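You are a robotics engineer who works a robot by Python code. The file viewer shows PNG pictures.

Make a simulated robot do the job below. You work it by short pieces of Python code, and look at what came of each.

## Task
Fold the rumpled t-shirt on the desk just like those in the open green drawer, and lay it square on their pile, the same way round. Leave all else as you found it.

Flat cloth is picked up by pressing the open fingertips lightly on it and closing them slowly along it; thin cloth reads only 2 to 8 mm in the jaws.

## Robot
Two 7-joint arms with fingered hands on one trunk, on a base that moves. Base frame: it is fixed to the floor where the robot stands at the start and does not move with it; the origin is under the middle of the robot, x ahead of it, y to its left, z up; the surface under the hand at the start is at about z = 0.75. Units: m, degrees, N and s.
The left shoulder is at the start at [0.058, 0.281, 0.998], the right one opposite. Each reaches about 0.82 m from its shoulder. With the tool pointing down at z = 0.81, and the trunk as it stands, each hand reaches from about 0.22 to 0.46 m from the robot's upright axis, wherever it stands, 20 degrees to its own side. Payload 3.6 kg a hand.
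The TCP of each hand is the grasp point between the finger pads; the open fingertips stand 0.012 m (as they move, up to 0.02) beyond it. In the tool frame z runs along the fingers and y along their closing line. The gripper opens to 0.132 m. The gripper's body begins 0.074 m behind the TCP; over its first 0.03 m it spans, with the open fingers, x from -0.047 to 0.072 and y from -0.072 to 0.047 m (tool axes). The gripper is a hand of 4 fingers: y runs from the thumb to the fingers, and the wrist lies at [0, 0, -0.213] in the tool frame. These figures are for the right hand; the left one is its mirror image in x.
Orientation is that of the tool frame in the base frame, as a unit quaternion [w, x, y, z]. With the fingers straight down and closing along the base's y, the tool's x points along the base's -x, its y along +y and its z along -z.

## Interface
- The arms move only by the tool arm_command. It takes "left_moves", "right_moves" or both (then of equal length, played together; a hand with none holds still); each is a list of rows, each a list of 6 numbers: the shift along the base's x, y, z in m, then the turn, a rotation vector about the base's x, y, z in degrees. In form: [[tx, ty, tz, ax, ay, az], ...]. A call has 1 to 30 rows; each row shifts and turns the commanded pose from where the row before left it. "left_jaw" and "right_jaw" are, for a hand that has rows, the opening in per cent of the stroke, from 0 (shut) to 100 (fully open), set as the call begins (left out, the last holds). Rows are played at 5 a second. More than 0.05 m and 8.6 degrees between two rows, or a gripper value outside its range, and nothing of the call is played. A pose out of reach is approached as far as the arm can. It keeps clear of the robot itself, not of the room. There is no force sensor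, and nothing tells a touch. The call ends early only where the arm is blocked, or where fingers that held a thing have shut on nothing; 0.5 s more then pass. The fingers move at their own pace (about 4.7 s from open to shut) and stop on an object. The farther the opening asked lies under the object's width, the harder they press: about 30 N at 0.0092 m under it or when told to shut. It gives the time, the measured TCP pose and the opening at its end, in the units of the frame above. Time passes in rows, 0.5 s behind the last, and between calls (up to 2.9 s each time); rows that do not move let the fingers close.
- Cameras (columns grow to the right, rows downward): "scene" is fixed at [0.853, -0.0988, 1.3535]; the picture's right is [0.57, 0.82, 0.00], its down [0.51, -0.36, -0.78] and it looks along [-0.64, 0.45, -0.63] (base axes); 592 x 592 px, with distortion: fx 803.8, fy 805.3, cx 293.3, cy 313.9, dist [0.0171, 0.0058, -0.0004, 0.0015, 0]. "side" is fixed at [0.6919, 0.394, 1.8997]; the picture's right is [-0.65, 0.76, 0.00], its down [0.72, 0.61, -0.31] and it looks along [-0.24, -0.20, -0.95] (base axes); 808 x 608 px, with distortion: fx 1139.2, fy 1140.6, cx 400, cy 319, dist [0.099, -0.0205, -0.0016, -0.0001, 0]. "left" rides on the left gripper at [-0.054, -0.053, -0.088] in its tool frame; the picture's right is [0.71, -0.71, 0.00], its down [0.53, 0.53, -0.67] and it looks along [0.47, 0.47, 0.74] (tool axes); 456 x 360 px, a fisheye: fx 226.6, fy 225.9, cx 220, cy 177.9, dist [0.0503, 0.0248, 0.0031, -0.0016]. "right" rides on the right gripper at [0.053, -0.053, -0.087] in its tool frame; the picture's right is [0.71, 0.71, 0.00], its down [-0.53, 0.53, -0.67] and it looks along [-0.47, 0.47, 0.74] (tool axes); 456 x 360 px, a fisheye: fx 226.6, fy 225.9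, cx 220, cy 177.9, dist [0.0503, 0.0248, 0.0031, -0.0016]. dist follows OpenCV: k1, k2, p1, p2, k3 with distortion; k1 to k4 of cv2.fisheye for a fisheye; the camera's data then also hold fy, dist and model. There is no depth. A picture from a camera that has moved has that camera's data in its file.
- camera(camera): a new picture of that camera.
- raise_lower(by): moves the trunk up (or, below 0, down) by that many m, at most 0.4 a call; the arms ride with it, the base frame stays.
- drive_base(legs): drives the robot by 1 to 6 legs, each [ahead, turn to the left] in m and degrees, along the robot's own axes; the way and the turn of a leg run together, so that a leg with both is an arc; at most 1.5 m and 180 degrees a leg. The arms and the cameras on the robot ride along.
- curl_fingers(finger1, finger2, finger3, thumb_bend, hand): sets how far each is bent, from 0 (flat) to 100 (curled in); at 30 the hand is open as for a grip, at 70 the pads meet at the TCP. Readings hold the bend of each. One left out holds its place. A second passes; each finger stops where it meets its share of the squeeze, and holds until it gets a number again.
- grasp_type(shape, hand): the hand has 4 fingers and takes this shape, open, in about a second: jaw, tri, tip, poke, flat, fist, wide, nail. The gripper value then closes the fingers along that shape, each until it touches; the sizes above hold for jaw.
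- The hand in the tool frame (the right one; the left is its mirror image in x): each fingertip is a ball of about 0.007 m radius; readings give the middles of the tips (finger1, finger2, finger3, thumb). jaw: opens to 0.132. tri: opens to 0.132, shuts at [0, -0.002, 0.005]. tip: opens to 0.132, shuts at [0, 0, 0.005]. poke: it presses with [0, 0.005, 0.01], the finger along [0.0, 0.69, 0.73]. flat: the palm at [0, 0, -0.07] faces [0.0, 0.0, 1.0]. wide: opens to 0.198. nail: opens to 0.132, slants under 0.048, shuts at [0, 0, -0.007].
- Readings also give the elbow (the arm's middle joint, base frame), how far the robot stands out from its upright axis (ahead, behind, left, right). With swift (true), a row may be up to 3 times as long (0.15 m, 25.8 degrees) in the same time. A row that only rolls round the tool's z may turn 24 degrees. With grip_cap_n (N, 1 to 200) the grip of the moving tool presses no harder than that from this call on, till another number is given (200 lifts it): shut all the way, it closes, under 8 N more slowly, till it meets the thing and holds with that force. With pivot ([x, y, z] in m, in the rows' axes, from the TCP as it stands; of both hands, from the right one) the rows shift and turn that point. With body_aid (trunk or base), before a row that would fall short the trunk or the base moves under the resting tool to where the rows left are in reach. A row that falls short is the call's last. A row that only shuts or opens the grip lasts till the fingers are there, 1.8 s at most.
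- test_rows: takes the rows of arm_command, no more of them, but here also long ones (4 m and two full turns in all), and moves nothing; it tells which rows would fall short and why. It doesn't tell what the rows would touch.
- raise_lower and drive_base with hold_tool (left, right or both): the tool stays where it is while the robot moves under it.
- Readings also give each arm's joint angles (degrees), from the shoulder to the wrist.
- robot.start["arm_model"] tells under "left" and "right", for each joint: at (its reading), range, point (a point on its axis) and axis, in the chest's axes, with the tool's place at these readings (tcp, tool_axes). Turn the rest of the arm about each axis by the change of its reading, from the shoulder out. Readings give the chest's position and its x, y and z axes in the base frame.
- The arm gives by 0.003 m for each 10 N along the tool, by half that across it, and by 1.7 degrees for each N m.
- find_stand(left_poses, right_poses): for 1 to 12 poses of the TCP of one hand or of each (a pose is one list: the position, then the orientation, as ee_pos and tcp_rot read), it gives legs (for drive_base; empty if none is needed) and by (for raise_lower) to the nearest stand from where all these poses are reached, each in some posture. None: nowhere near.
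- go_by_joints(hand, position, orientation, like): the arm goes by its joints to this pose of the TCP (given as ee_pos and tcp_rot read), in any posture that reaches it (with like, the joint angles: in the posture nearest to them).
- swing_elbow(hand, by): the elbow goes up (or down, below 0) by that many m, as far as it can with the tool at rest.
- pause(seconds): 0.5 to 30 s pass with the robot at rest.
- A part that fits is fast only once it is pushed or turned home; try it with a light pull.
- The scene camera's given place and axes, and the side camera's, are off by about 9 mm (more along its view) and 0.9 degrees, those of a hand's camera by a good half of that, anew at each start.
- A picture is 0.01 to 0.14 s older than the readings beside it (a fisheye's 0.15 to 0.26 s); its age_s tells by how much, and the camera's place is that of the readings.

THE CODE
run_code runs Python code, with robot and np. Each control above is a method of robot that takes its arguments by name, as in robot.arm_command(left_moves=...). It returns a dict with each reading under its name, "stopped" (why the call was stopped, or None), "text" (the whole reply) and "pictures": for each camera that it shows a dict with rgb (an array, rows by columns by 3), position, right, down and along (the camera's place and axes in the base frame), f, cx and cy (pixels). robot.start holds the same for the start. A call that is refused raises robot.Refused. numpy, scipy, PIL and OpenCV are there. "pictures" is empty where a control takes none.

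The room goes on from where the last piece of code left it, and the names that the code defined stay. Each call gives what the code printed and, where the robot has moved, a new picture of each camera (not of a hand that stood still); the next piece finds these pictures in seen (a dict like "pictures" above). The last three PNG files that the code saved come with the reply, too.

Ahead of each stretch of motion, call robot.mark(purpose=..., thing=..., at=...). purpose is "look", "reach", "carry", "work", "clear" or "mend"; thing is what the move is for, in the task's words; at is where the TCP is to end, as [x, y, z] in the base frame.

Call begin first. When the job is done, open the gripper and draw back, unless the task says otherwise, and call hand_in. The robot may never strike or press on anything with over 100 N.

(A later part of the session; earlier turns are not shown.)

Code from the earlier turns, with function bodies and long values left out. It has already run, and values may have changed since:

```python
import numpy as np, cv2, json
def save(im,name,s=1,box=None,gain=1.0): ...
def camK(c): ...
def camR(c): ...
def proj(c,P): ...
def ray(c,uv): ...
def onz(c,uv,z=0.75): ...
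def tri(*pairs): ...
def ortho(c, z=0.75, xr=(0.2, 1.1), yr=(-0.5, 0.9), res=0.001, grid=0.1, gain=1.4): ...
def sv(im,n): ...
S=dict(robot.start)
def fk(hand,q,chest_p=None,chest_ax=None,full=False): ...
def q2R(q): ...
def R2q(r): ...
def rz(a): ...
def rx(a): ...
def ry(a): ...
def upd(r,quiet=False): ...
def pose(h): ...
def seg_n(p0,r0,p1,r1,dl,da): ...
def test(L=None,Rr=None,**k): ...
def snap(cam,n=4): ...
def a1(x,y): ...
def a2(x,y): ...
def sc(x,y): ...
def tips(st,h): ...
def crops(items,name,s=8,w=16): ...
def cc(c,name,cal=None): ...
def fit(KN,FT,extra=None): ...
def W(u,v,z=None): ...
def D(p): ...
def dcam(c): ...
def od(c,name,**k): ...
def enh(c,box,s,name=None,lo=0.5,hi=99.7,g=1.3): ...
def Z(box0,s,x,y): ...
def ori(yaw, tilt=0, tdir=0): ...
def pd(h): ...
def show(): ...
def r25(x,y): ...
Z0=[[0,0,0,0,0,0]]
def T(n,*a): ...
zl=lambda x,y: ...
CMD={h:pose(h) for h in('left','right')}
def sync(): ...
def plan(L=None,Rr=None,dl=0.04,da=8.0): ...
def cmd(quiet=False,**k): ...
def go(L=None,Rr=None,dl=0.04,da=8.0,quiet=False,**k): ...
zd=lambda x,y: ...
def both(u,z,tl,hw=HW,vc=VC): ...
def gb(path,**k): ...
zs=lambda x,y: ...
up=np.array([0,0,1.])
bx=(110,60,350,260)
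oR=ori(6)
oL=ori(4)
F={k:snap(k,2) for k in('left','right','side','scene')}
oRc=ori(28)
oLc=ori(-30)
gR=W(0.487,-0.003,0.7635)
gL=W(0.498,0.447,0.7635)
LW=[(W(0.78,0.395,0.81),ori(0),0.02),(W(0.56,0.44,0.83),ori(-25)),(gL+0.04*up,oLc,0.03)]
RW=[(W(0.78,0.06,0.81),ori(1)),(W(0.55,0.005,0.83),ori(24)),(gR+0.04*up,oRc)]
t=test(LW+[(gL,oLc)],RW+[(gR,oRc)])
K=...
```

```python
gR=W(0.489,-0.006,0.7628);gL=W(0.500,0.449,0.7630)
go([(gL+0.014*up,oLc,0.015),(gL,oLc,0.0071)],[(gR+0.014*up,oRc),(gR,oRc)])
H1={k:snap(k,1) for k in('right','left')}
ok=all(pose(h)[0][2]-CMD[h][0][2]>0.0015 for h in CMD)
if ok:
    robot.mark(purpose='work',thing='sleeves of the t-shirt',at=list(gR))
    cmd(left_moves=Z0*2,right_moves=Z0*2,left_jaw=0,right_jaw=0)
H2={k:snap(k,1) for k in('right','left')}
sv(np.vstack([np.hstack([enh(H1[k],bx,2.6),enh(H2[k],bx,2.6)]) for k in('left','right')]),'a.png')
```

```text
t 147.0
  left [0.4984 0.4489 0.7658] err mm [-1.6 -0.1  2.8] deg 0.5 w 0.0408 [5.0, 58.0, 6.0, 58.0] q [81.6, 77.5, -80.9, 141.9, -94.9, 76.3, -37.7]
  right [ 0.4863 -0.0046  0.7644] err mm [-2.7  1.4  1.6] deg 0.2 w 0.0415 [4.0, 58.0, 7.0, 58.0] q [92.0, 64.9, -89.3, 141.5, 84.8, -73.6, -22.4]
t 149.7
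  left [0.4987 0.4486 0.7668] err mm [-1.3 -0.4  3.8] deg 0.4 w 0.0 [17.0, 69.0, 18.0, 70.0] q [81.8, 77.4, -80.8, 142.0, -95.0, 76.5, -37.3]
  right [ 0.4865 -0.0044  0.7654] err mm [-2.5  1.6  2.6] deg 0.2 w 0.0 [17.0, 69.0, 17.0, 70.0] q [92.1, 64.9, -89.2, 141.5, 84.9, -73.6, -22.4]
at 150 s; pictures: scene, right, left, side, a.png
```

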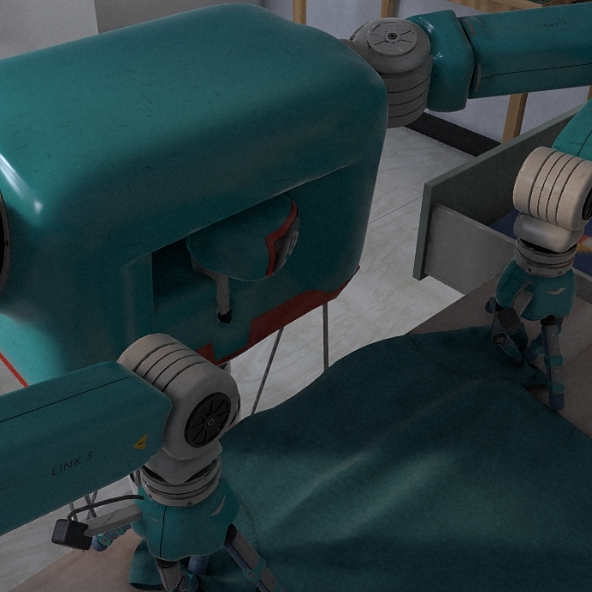

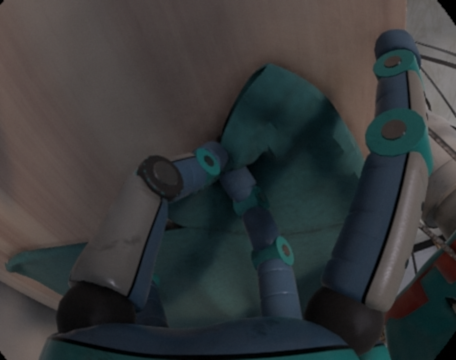

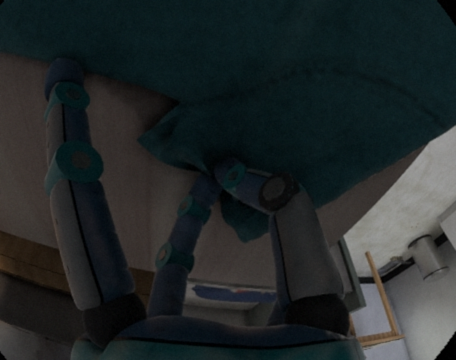

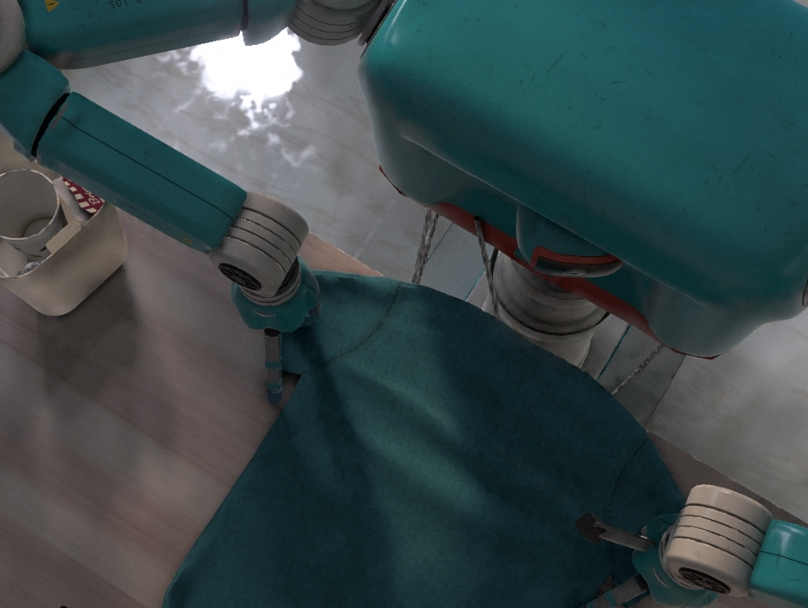

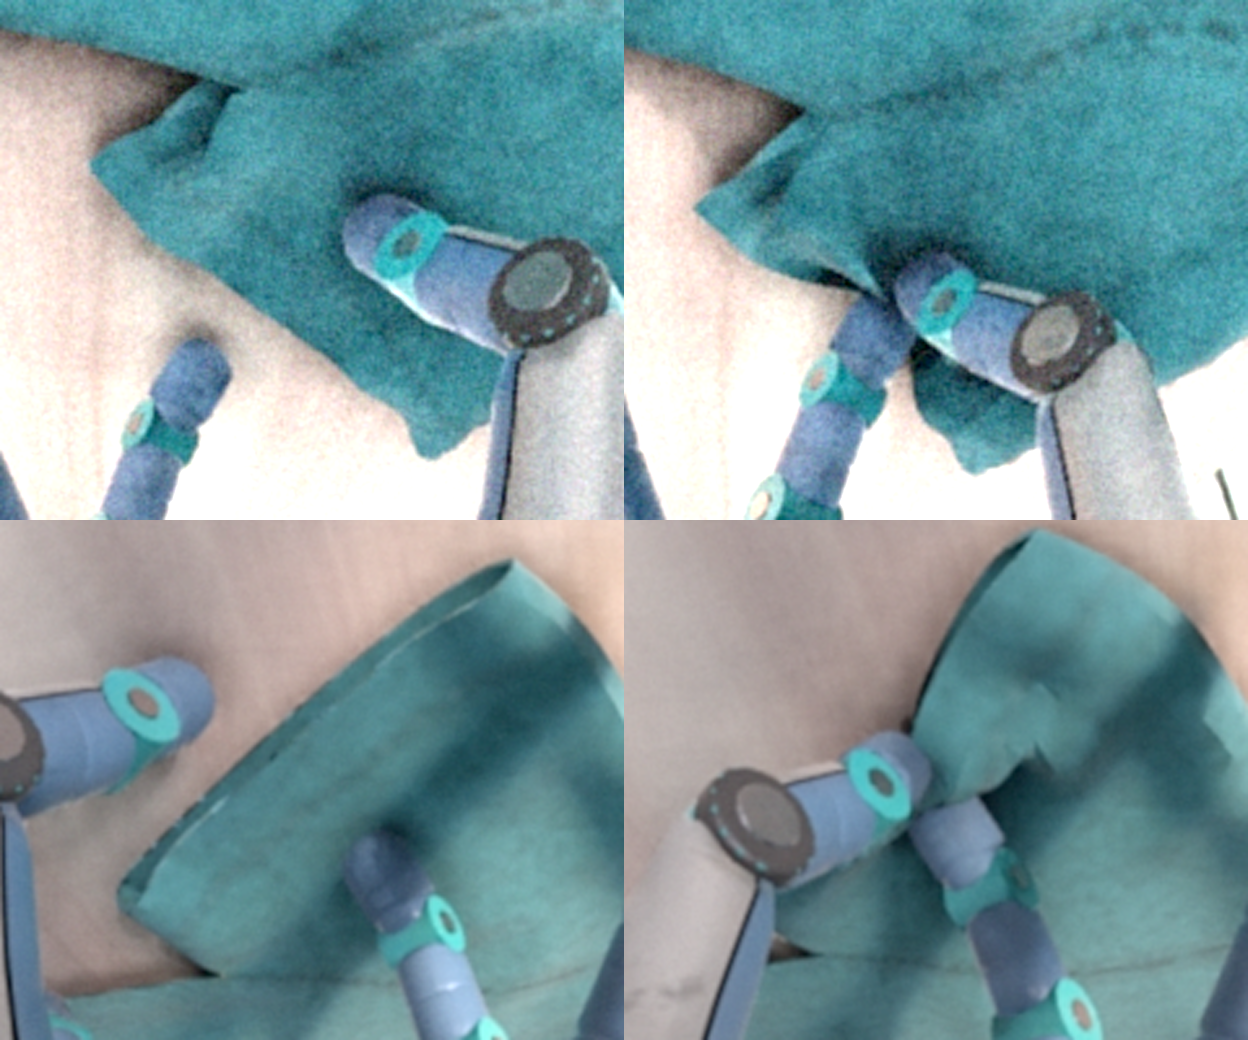

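```python
RW=[(W(0.488,0.004,0.785),ori(27),0.012),(W(0.488,0.045,0.835),ori(18),0.02),(W(0.488,0.12,0.858),ori(0),0.02),(W(0.488,0.19,0.84),ori(-16),0.02),(W(0.488,0.22,0.81),ori(-24),0.015)]
t=test(None,RW)
if t.startswith('every'):
    robot.mark(purpose='work',thing='right side of the t-shirt: fold the sleeve over the back',at=list(W(0.488,0.24,0.785)))
    go(None,RW)
    F={k:snap(k,2) for k in('right','side','scene')}
    K=dict(z=0.76,xr=(0.30,0.82),yr=(-0.04,0.52),res=0.0006,grid=0.05,gain=2)
    sv(od(F['side'],'side',**K),'a.png')
    enh(F['scene'],(150,280,592,592),2.6,'b.png',g=1.6)
```

```text
every row is in reach
right fingertips at the last pose, as now bent (base frame): [[0.366, 0.312, 0.813], [0.452, 0.298, 0.805], [0.53, 0.266, 0.811], [0.448, 0.285, 0.805]]
t 153.7
  right [0.486  0.2217 0.8111] err mm [-2.   1.7  1.1] deg 0.2 w 0.0 [28.0, 69.0, 17.0, 70.0] q [112.4, 23.4, -85.4, 112.2, 101.3, -73.7, 43.2]
at 154 s; pictures: scene, right, side, a.png, b.png
```

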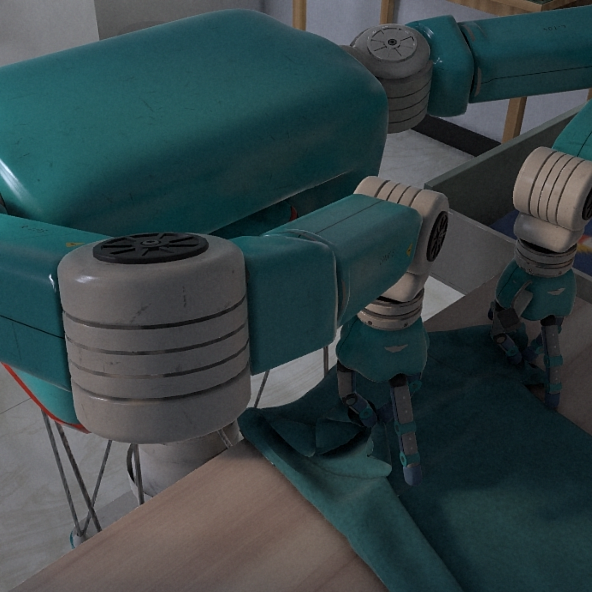

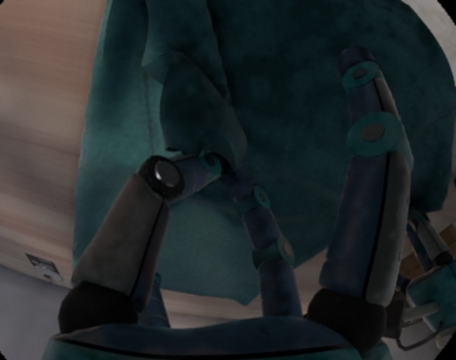

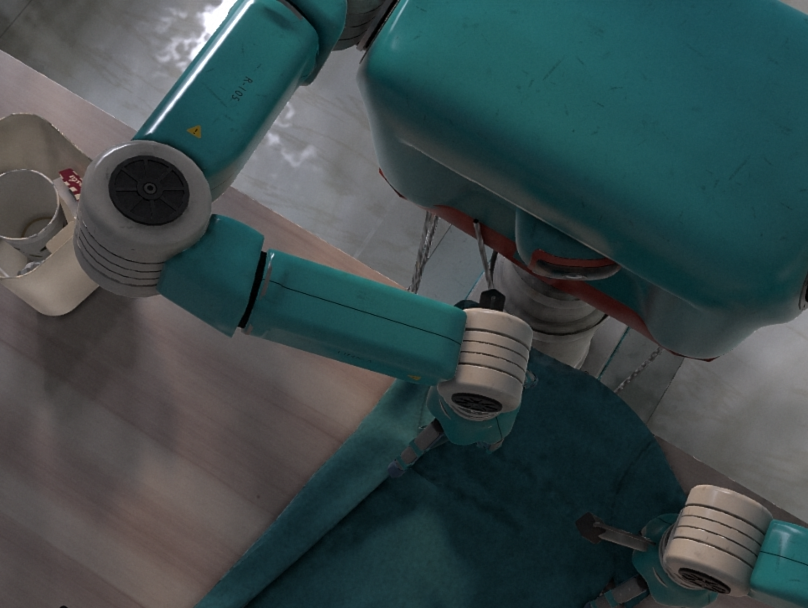

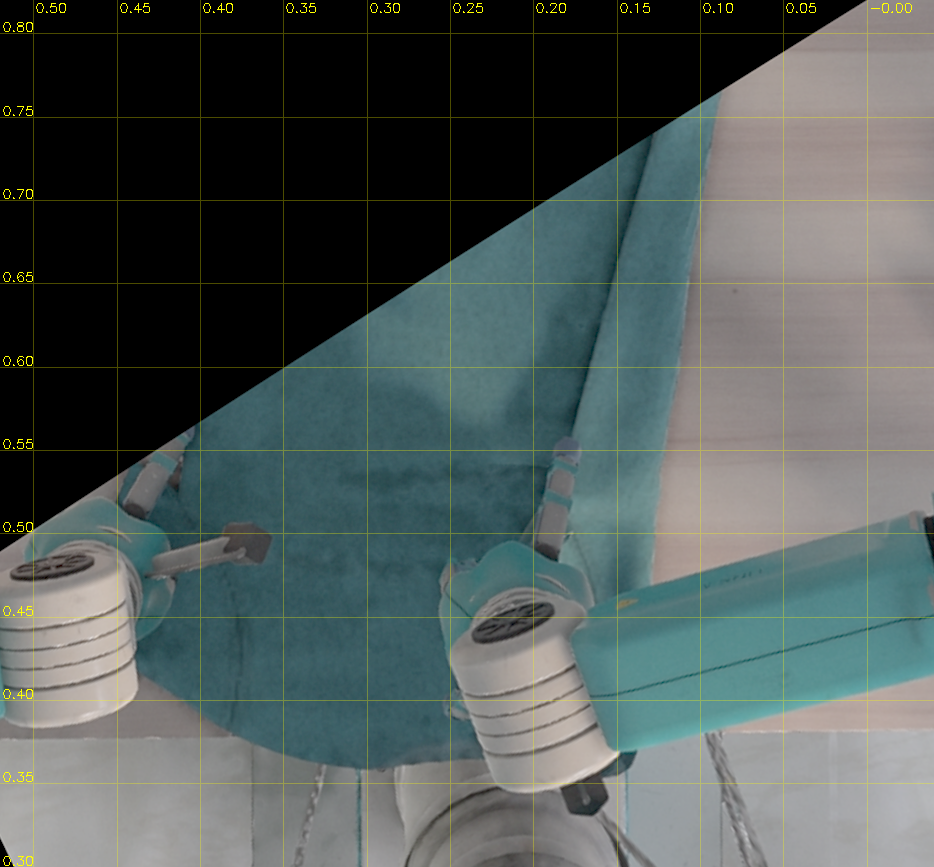

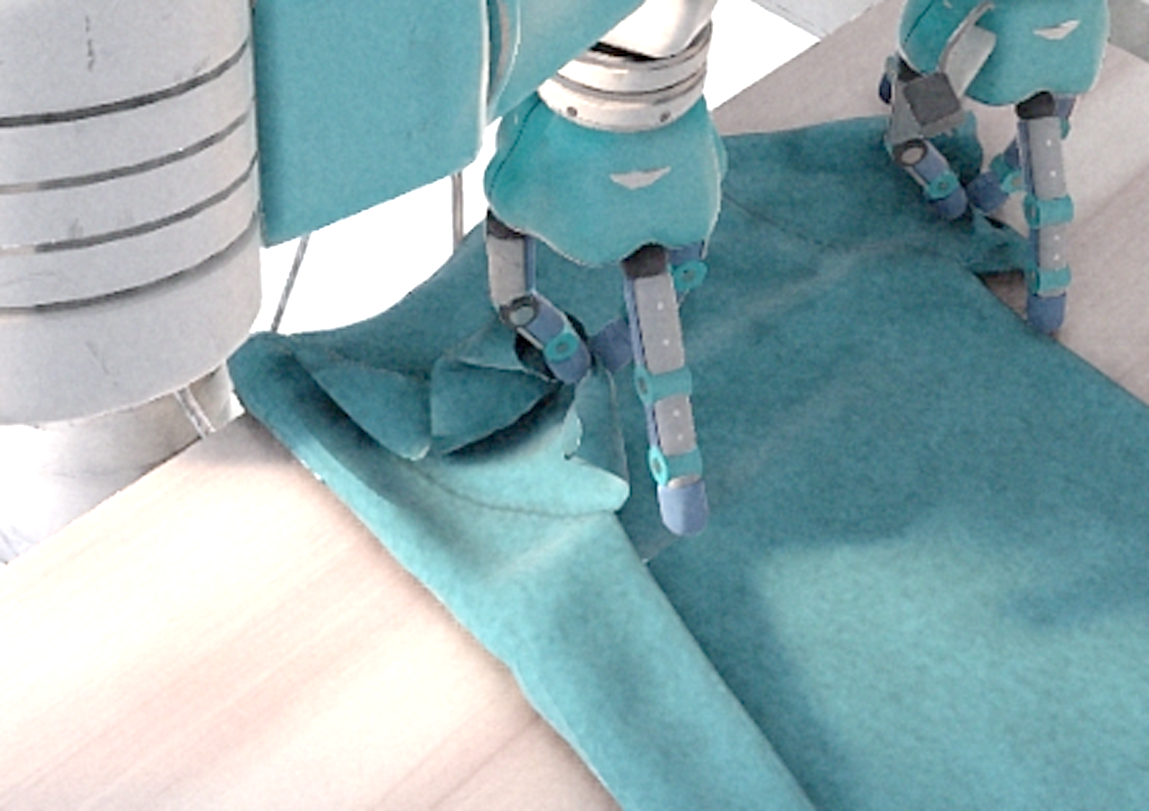

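```python
enh(F['right'],(60,0,340,240),4.2,'a.png',g=1.5);enh(F['scene'],(230,370,430,520),6,'b.png',g=1.6)
f={k:cc(F[k],k) for k in F}
zs=lambda x,y:(f['scene'],Z((150,280),2.6,x,y))
print(D(onz(f['scene'],[zs(240,385)[1],zs(330,490)[1],zs(515,665)[1],zs(620,805)[1]],0.76)).round(3))
```

```text
[[0.372 0.143 0.76 ]
 [0.436 0.133 0.76 ]
 [0.537 0.128 0.76 ]
 [0.598 0.114 0.76 ]]
at 154 s; pictures: a.png, b.png
```

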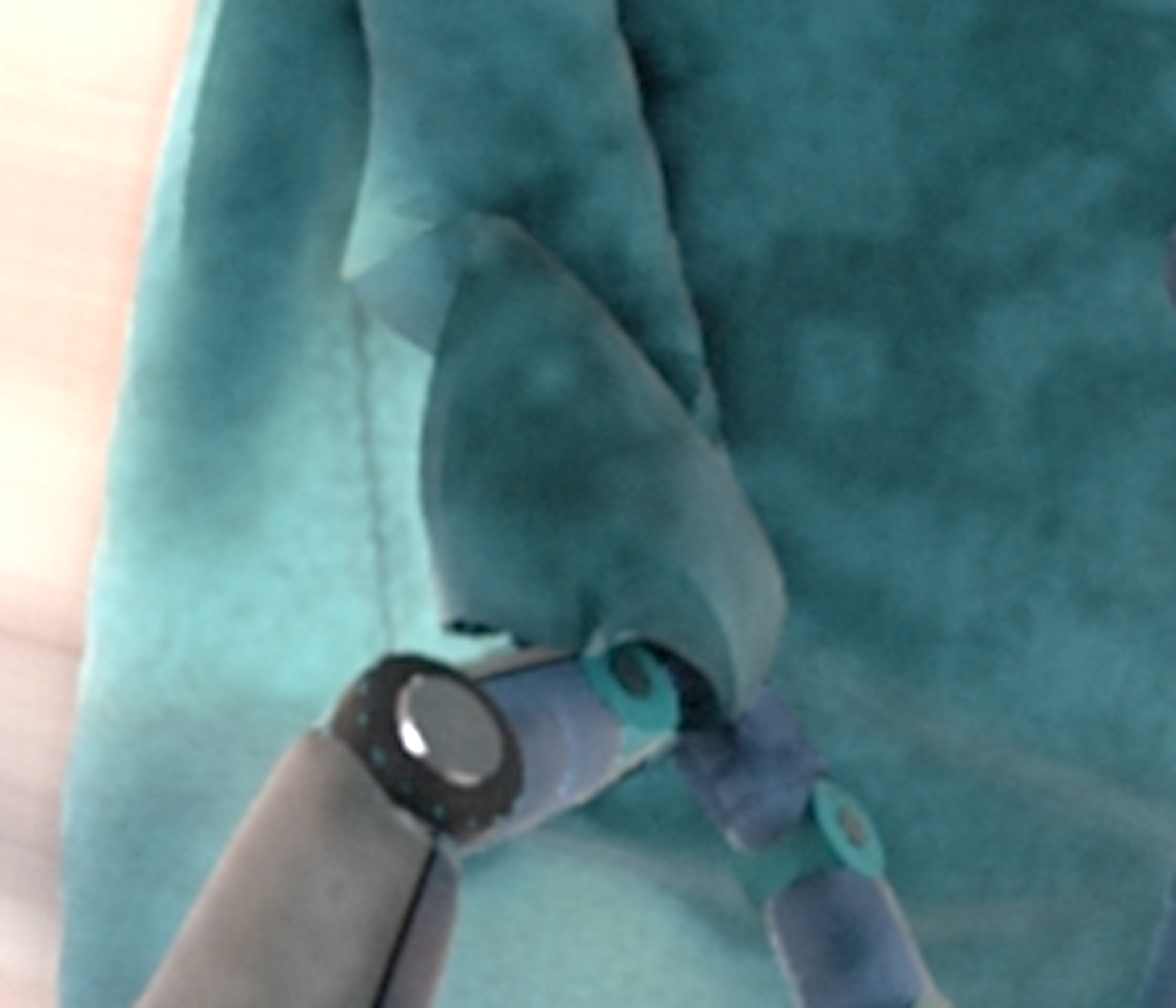

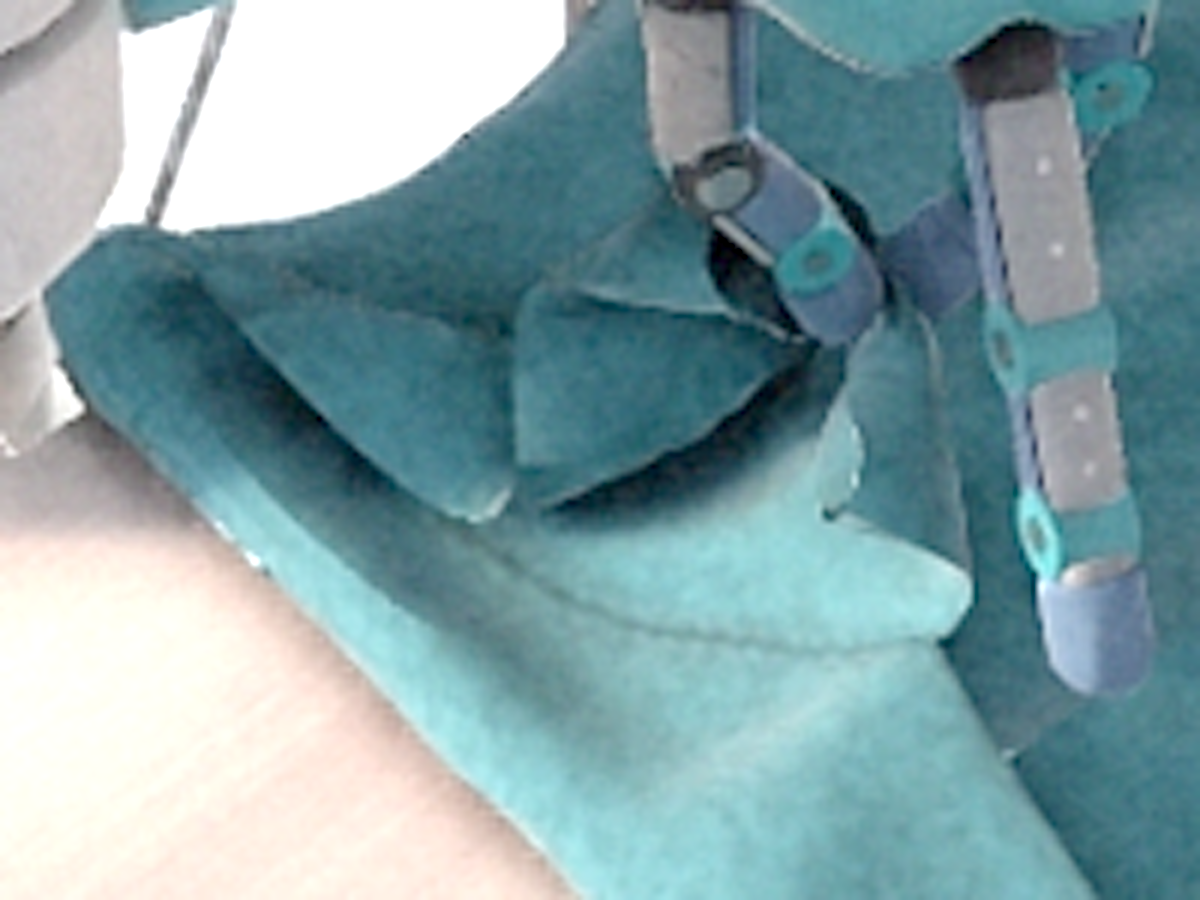

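```python
for tl in(20,14,8):
    RW=[(W(0.490,0.238,0.803),ori(-45,tl*0.7,-100),0.012),(W(0.492,0.246,0.790),ori(-52,tl,-110),0.008)]
    t=test(None,RW)
    if t.startswith('every'): break
if t.startswith('every'):
    go(None,RW,da=6);show()
    F={k:snap(k,2) for k in('right','side','scene')}
    enh(F['right'],(60,0,340,240),3.6,'a.png',g=1.5);enh(F['scene'],(230,350,450,520),5,'b.png',g=1.6)
```

```text
every row is in reach
right fingertips at the last pose, as now bent (base frame): [[0.395, 0.363, 0.773], [0.455, 0.319, 0.783], [0.512, 0.259, 0.806], [0.446, 0.311, 0.786]]
t 156.2
  right [0.4903 0.2467 0.7916] err mm [-1.7  0.7  1.6] deg 0.1 w 0.0 [28.0, 69.0, 17.0, 70.0] q [111.1, 6.3, -86.4, 86.5, 111.2, -92.2, 61.2]
left [0.4986 0.4486 0.7667] w 0.0 [27.0, 69.0, 28.0, 70.0] [[0.564, 0.41, 0.763], [0.502, 0.455, 0.759], [0.433, 0.487, 0.762], [0.496, 0.443, 0.762]]
right [0.4903 0.2467 0.7916] w 0.0 [28.0, 69.0, 17.0, 70.0] [[0.443, 0.302, 0.774], [0.496, 0.25, 0.785], [0.543, 0.182, 0.807], [0.487, 0.243, 0.787]]
at 157 s; pictures: scene, right, side, a.png, b.png
```

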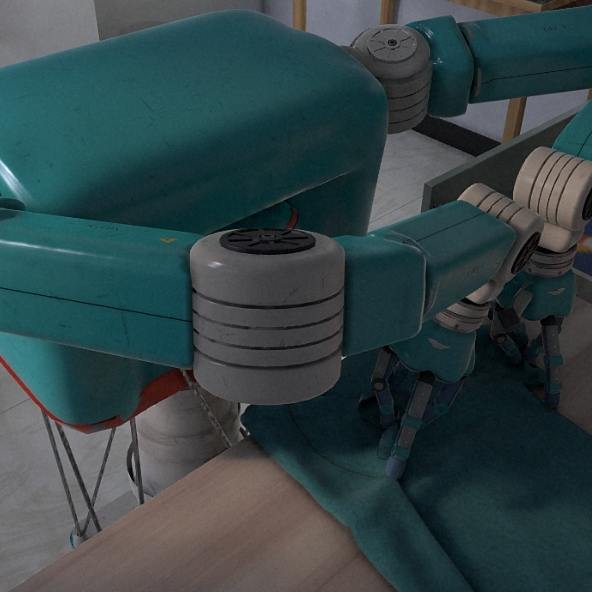

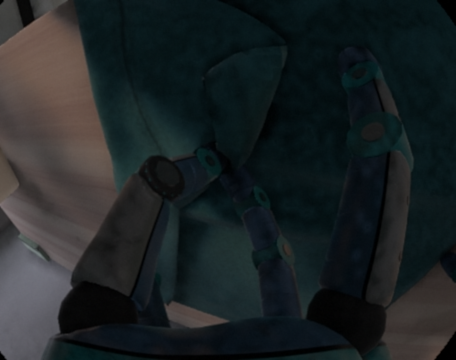

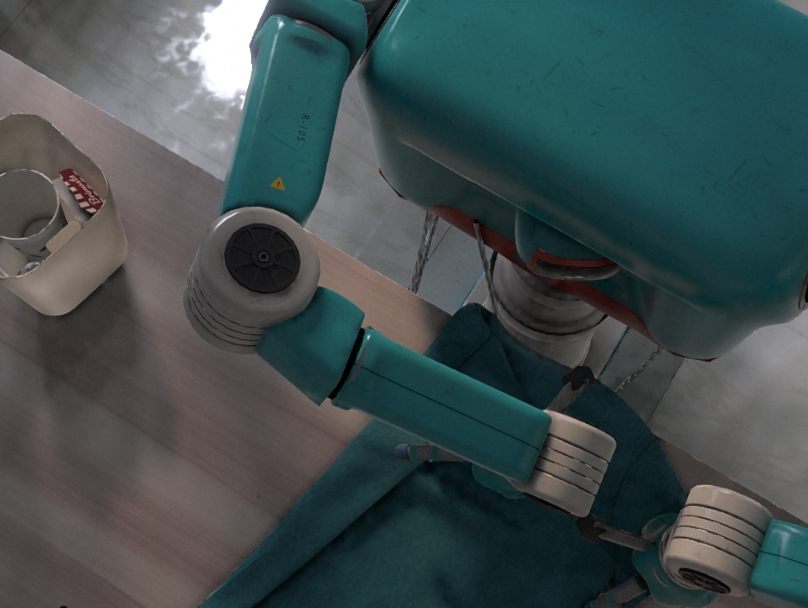

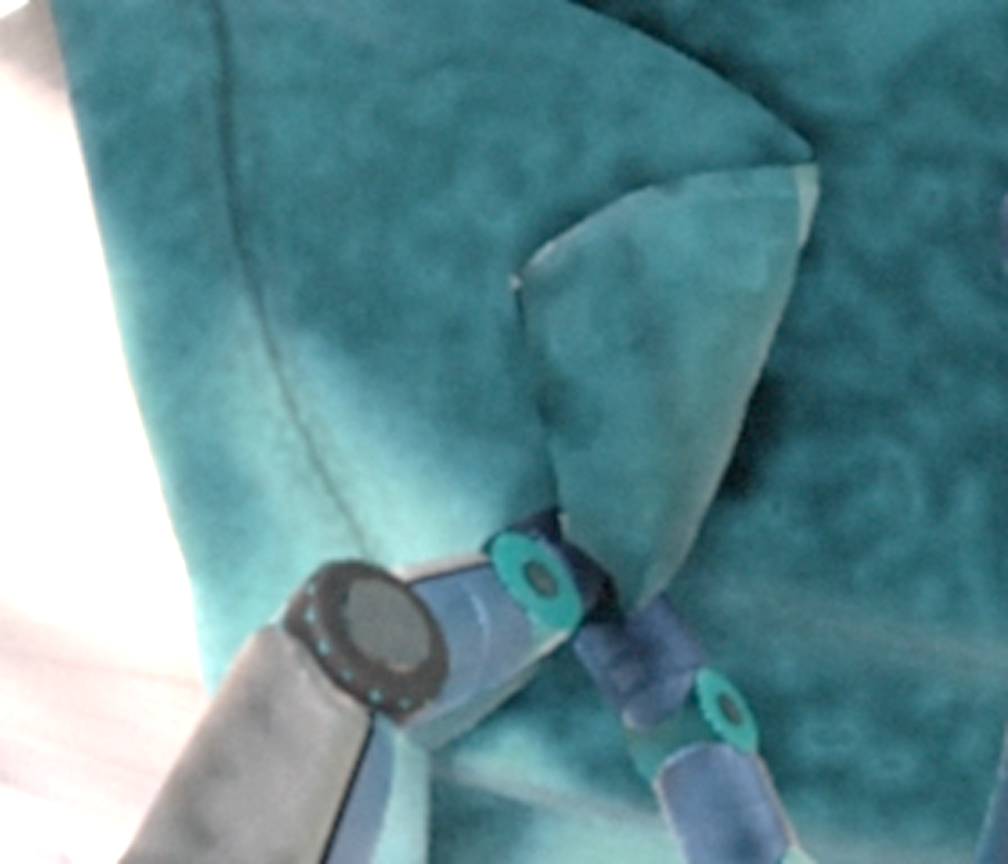

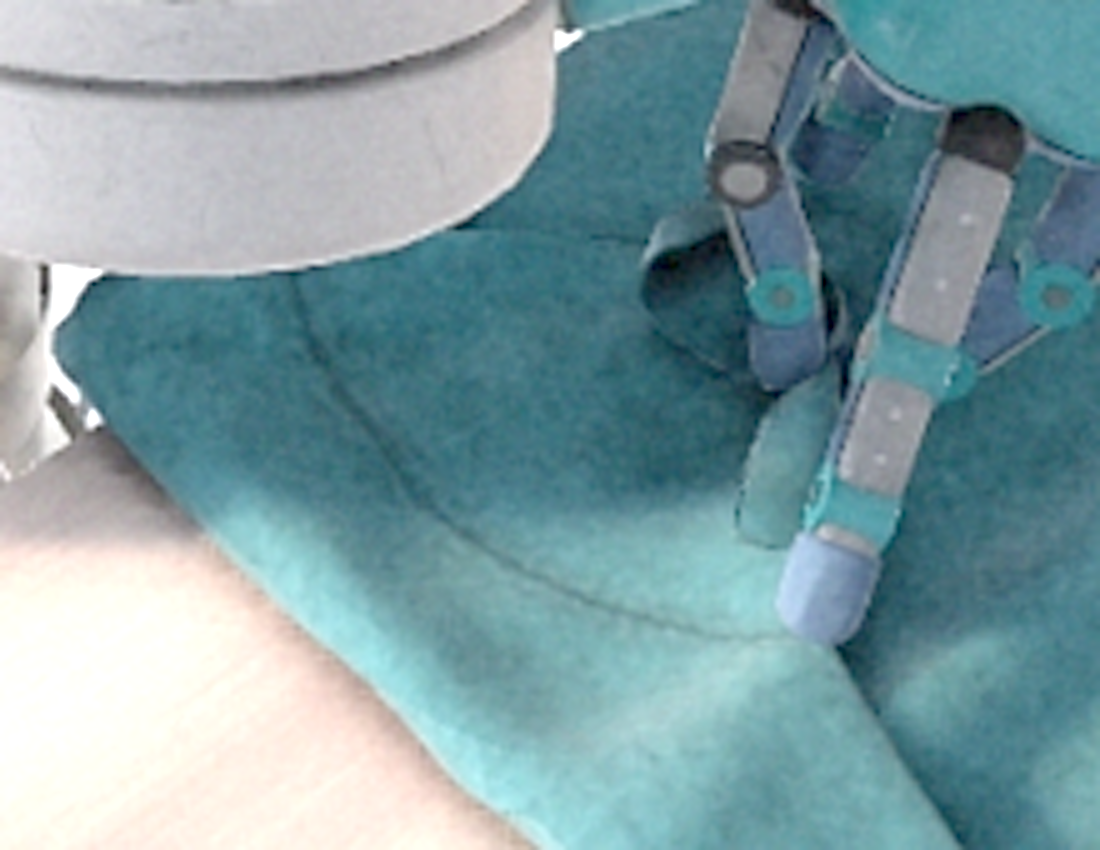

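```python
RW=[(W(0.505,0.268,0.787),ori(-45,8,-110),0.009),(W(0.508,0.272,0.80),ori(-42,4,-110),0.012),(W(0.53,0.24,0.86),ori(-30),0.03),(W(0.70,0.09,0.90),ori(-10))]
t=test(None,RW)
if t.startswith('every'):
    robot.mark(purpose='clear',thing='right sleeve of the t-shirt',at=list(RW[2][0]))
    cmd(right_moves=Z0,right_jaw=17,quiet=True)
    go(None,RW[:3],quiet=True)
    robot.mark(purpose='reach',thing='right hem corner of the t-shirt',at=list(RW[3][0]))
    go(None,RW[3:],right_jaw=31)
    F={k:snap(k,2) for k in('right','side','scene')}
    K=dict(z=0.76,xr=(0.30,0.86),yr=(0.0,0.52),res=0.0009,grid=0.05,gain=2)
    sv(np.hstack([od(F['side'],'side',**K),od(F['right'],'right',**K)]),'a.png')
    enh(F['scene'],(150,280,592,592),2.6,'b.png',g=1.6)
```

```text
every row is in reach
right fingertips at the last pose, as now bent (base frame): [[0.603, 0.193, 0.897], [0.678, 0.199, 0.896], [0.763, 0.188, 0.901], [0.678, 0.187, 0.895]]
t 161.6
  right [0.6979 0.091  0.901 ] err mm [-2.1  1.   1. ] deg 0.4 w 0.0411 [5.0, 58.0, 6.0, 57.0] q [104.3, 41.1, -74.7, 82.3, 103.1, -93.9, -16.6]
at 162 s; pictures: scene, right, side, a.png, b.png
```

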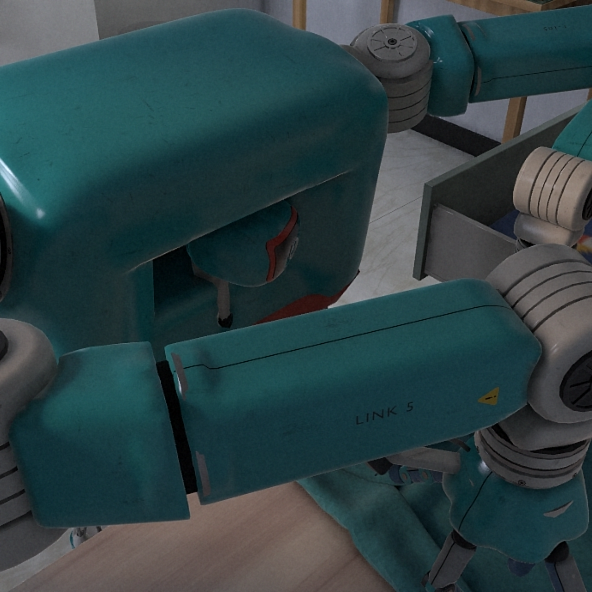

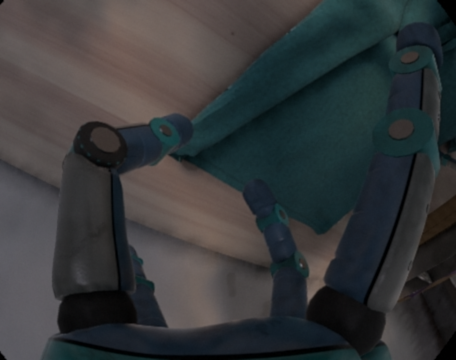

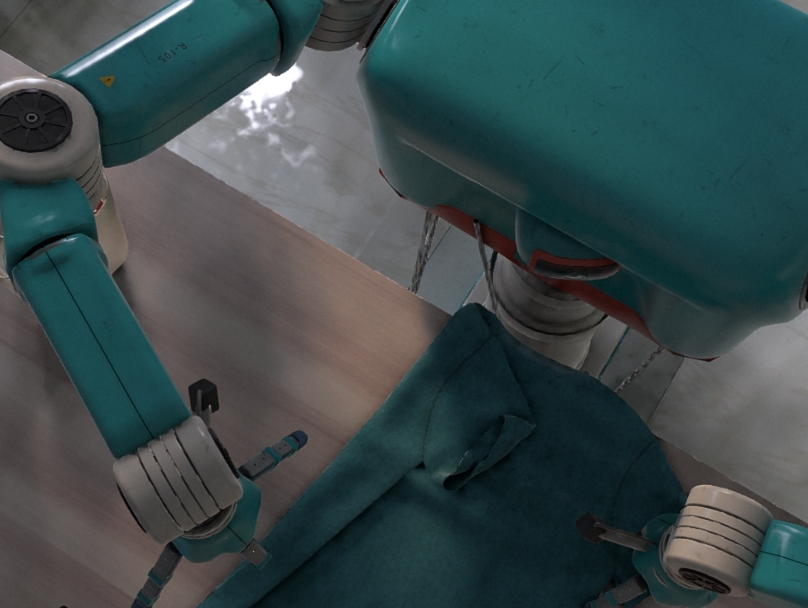

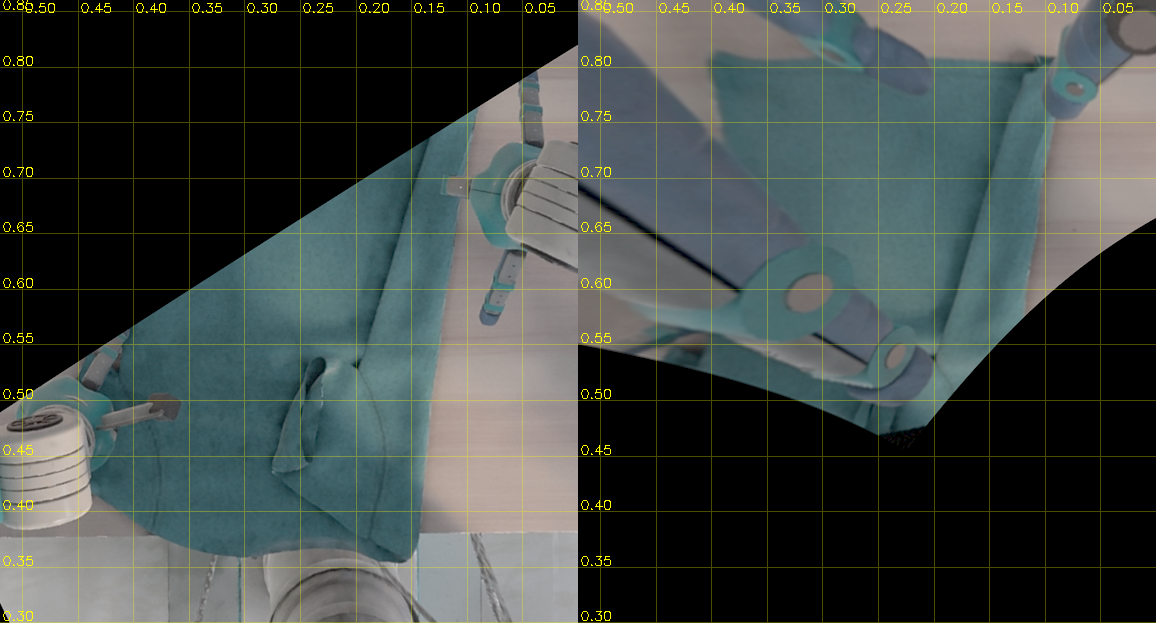

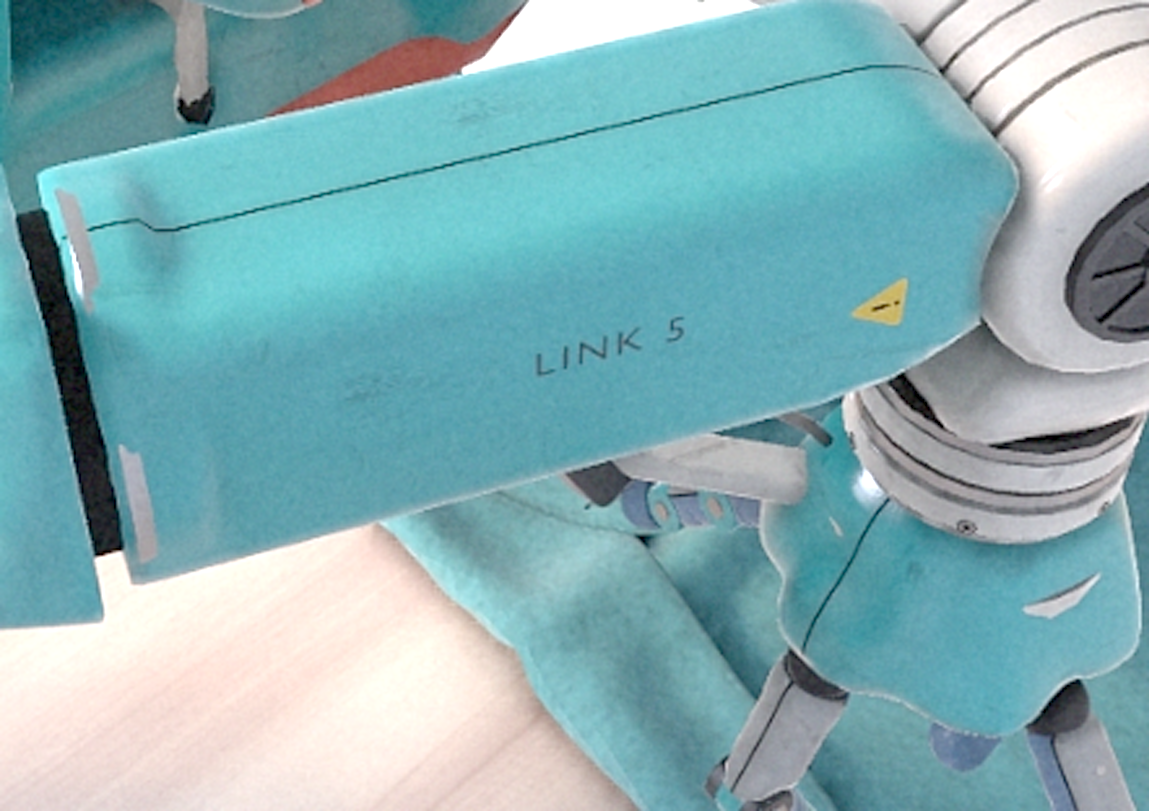

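```python
F={k:snap(k,5) for k in('right','side')}
enh(F['side'],(370,290,570,520),5,'a.png',g=1.5);enh(F['right'],(140,60,290,200),7,'b.png',g=1.5)
```

```text
at 162 s; pictures: a.png, b.png
```

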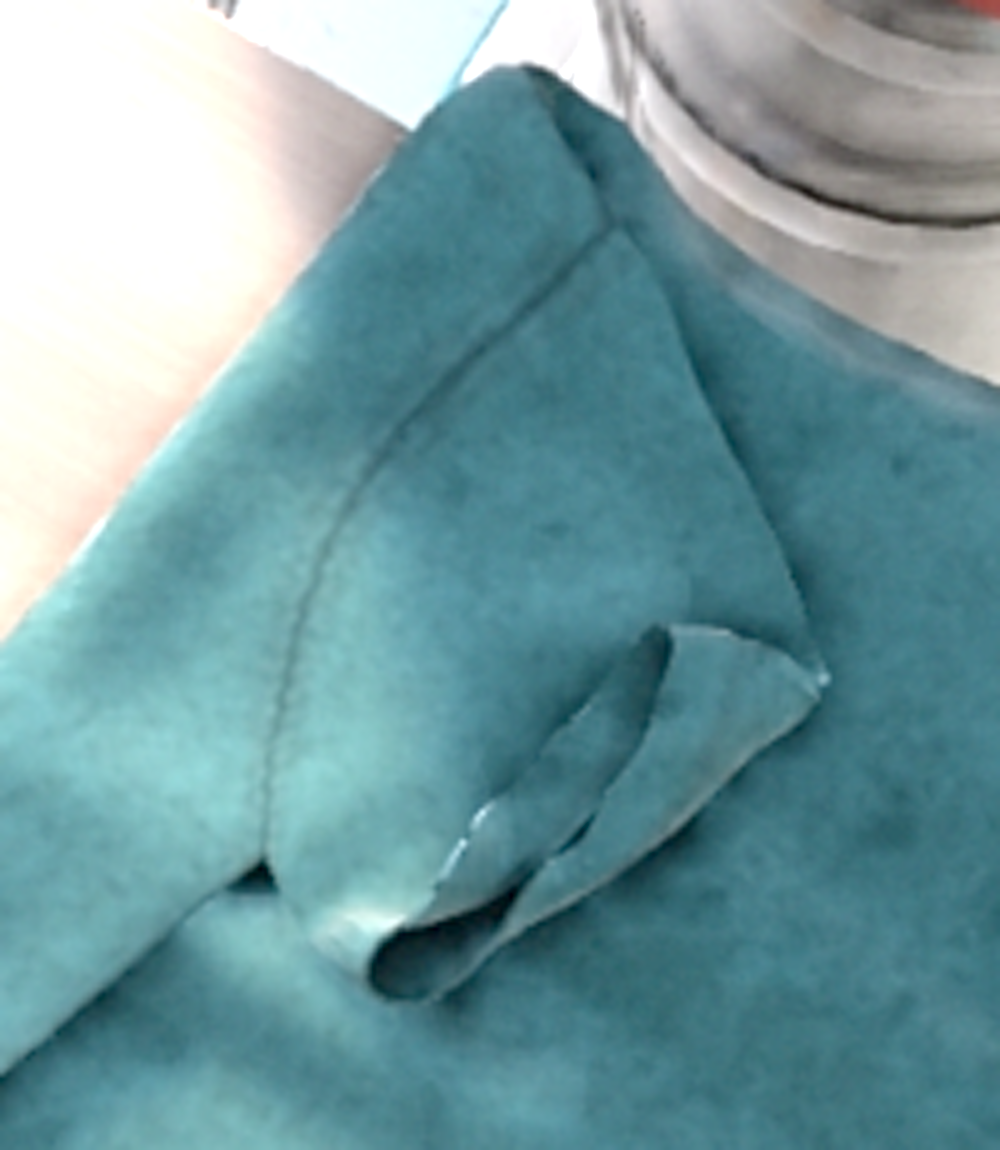

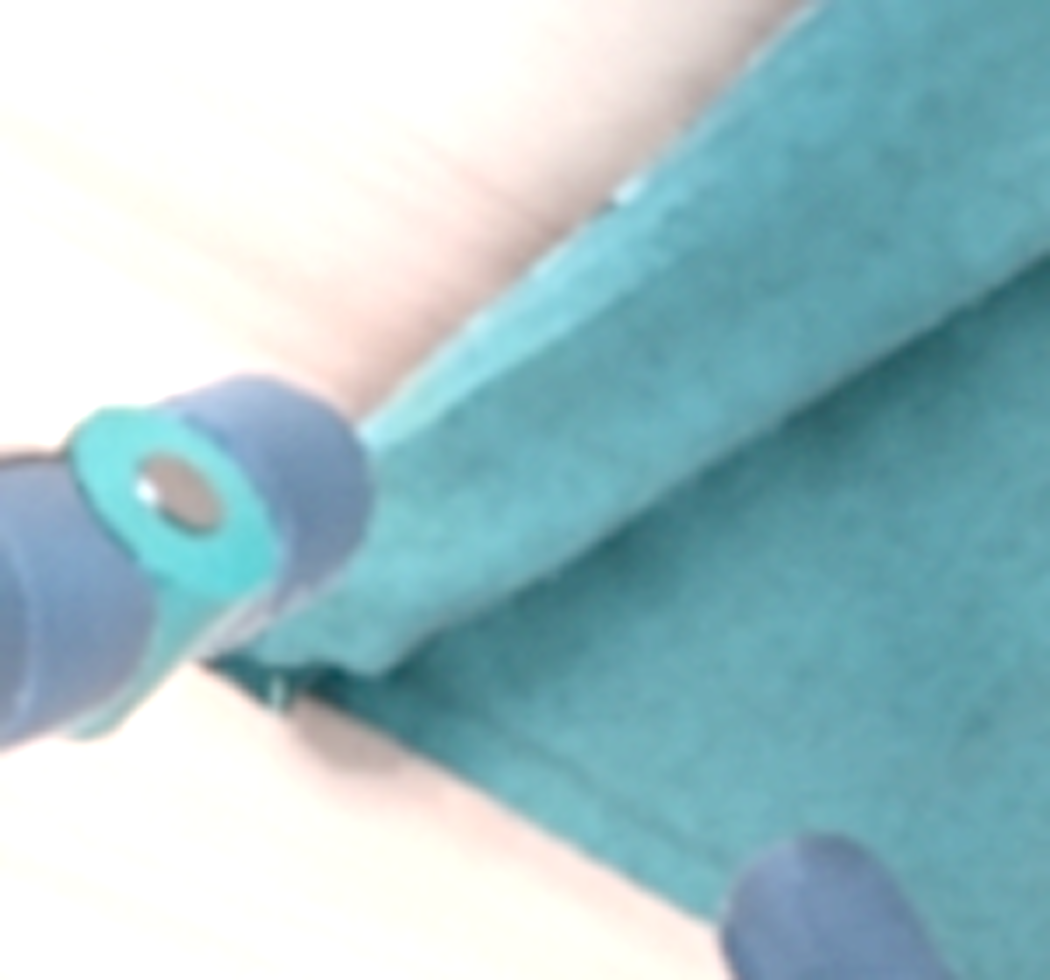

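```python
F0=F
oR=ori(-6)
go(None,[(W(0.775,0.108,0.825),oR,0.03)])
H=snap('right',4)
enh(H,(130,30,330,220),5.5,'a.png',g=1.5)
K=dict(z=0.77,xr=(0.66,0.84),yr=(0.04,0.22),res=0.0003,grid=0.02,gain=2.0)
sv(np.hstack([od(H,'right',**K),od(F0['side'],'side',**K)]),'b.png')
```

```text
t 162.9
  right [0.7731 0.1092 0.8259] err mm [-1.9  1.2  0.9] deg 0.4 w 0.0411 [5.0, 58.0, 6.0, 57.0] q [100.0, 27.2, -79.2, 56.1, 97.8, -88.4, -34.8]
at 163 s; pictures: scene, right, side, a.png, b.png
```

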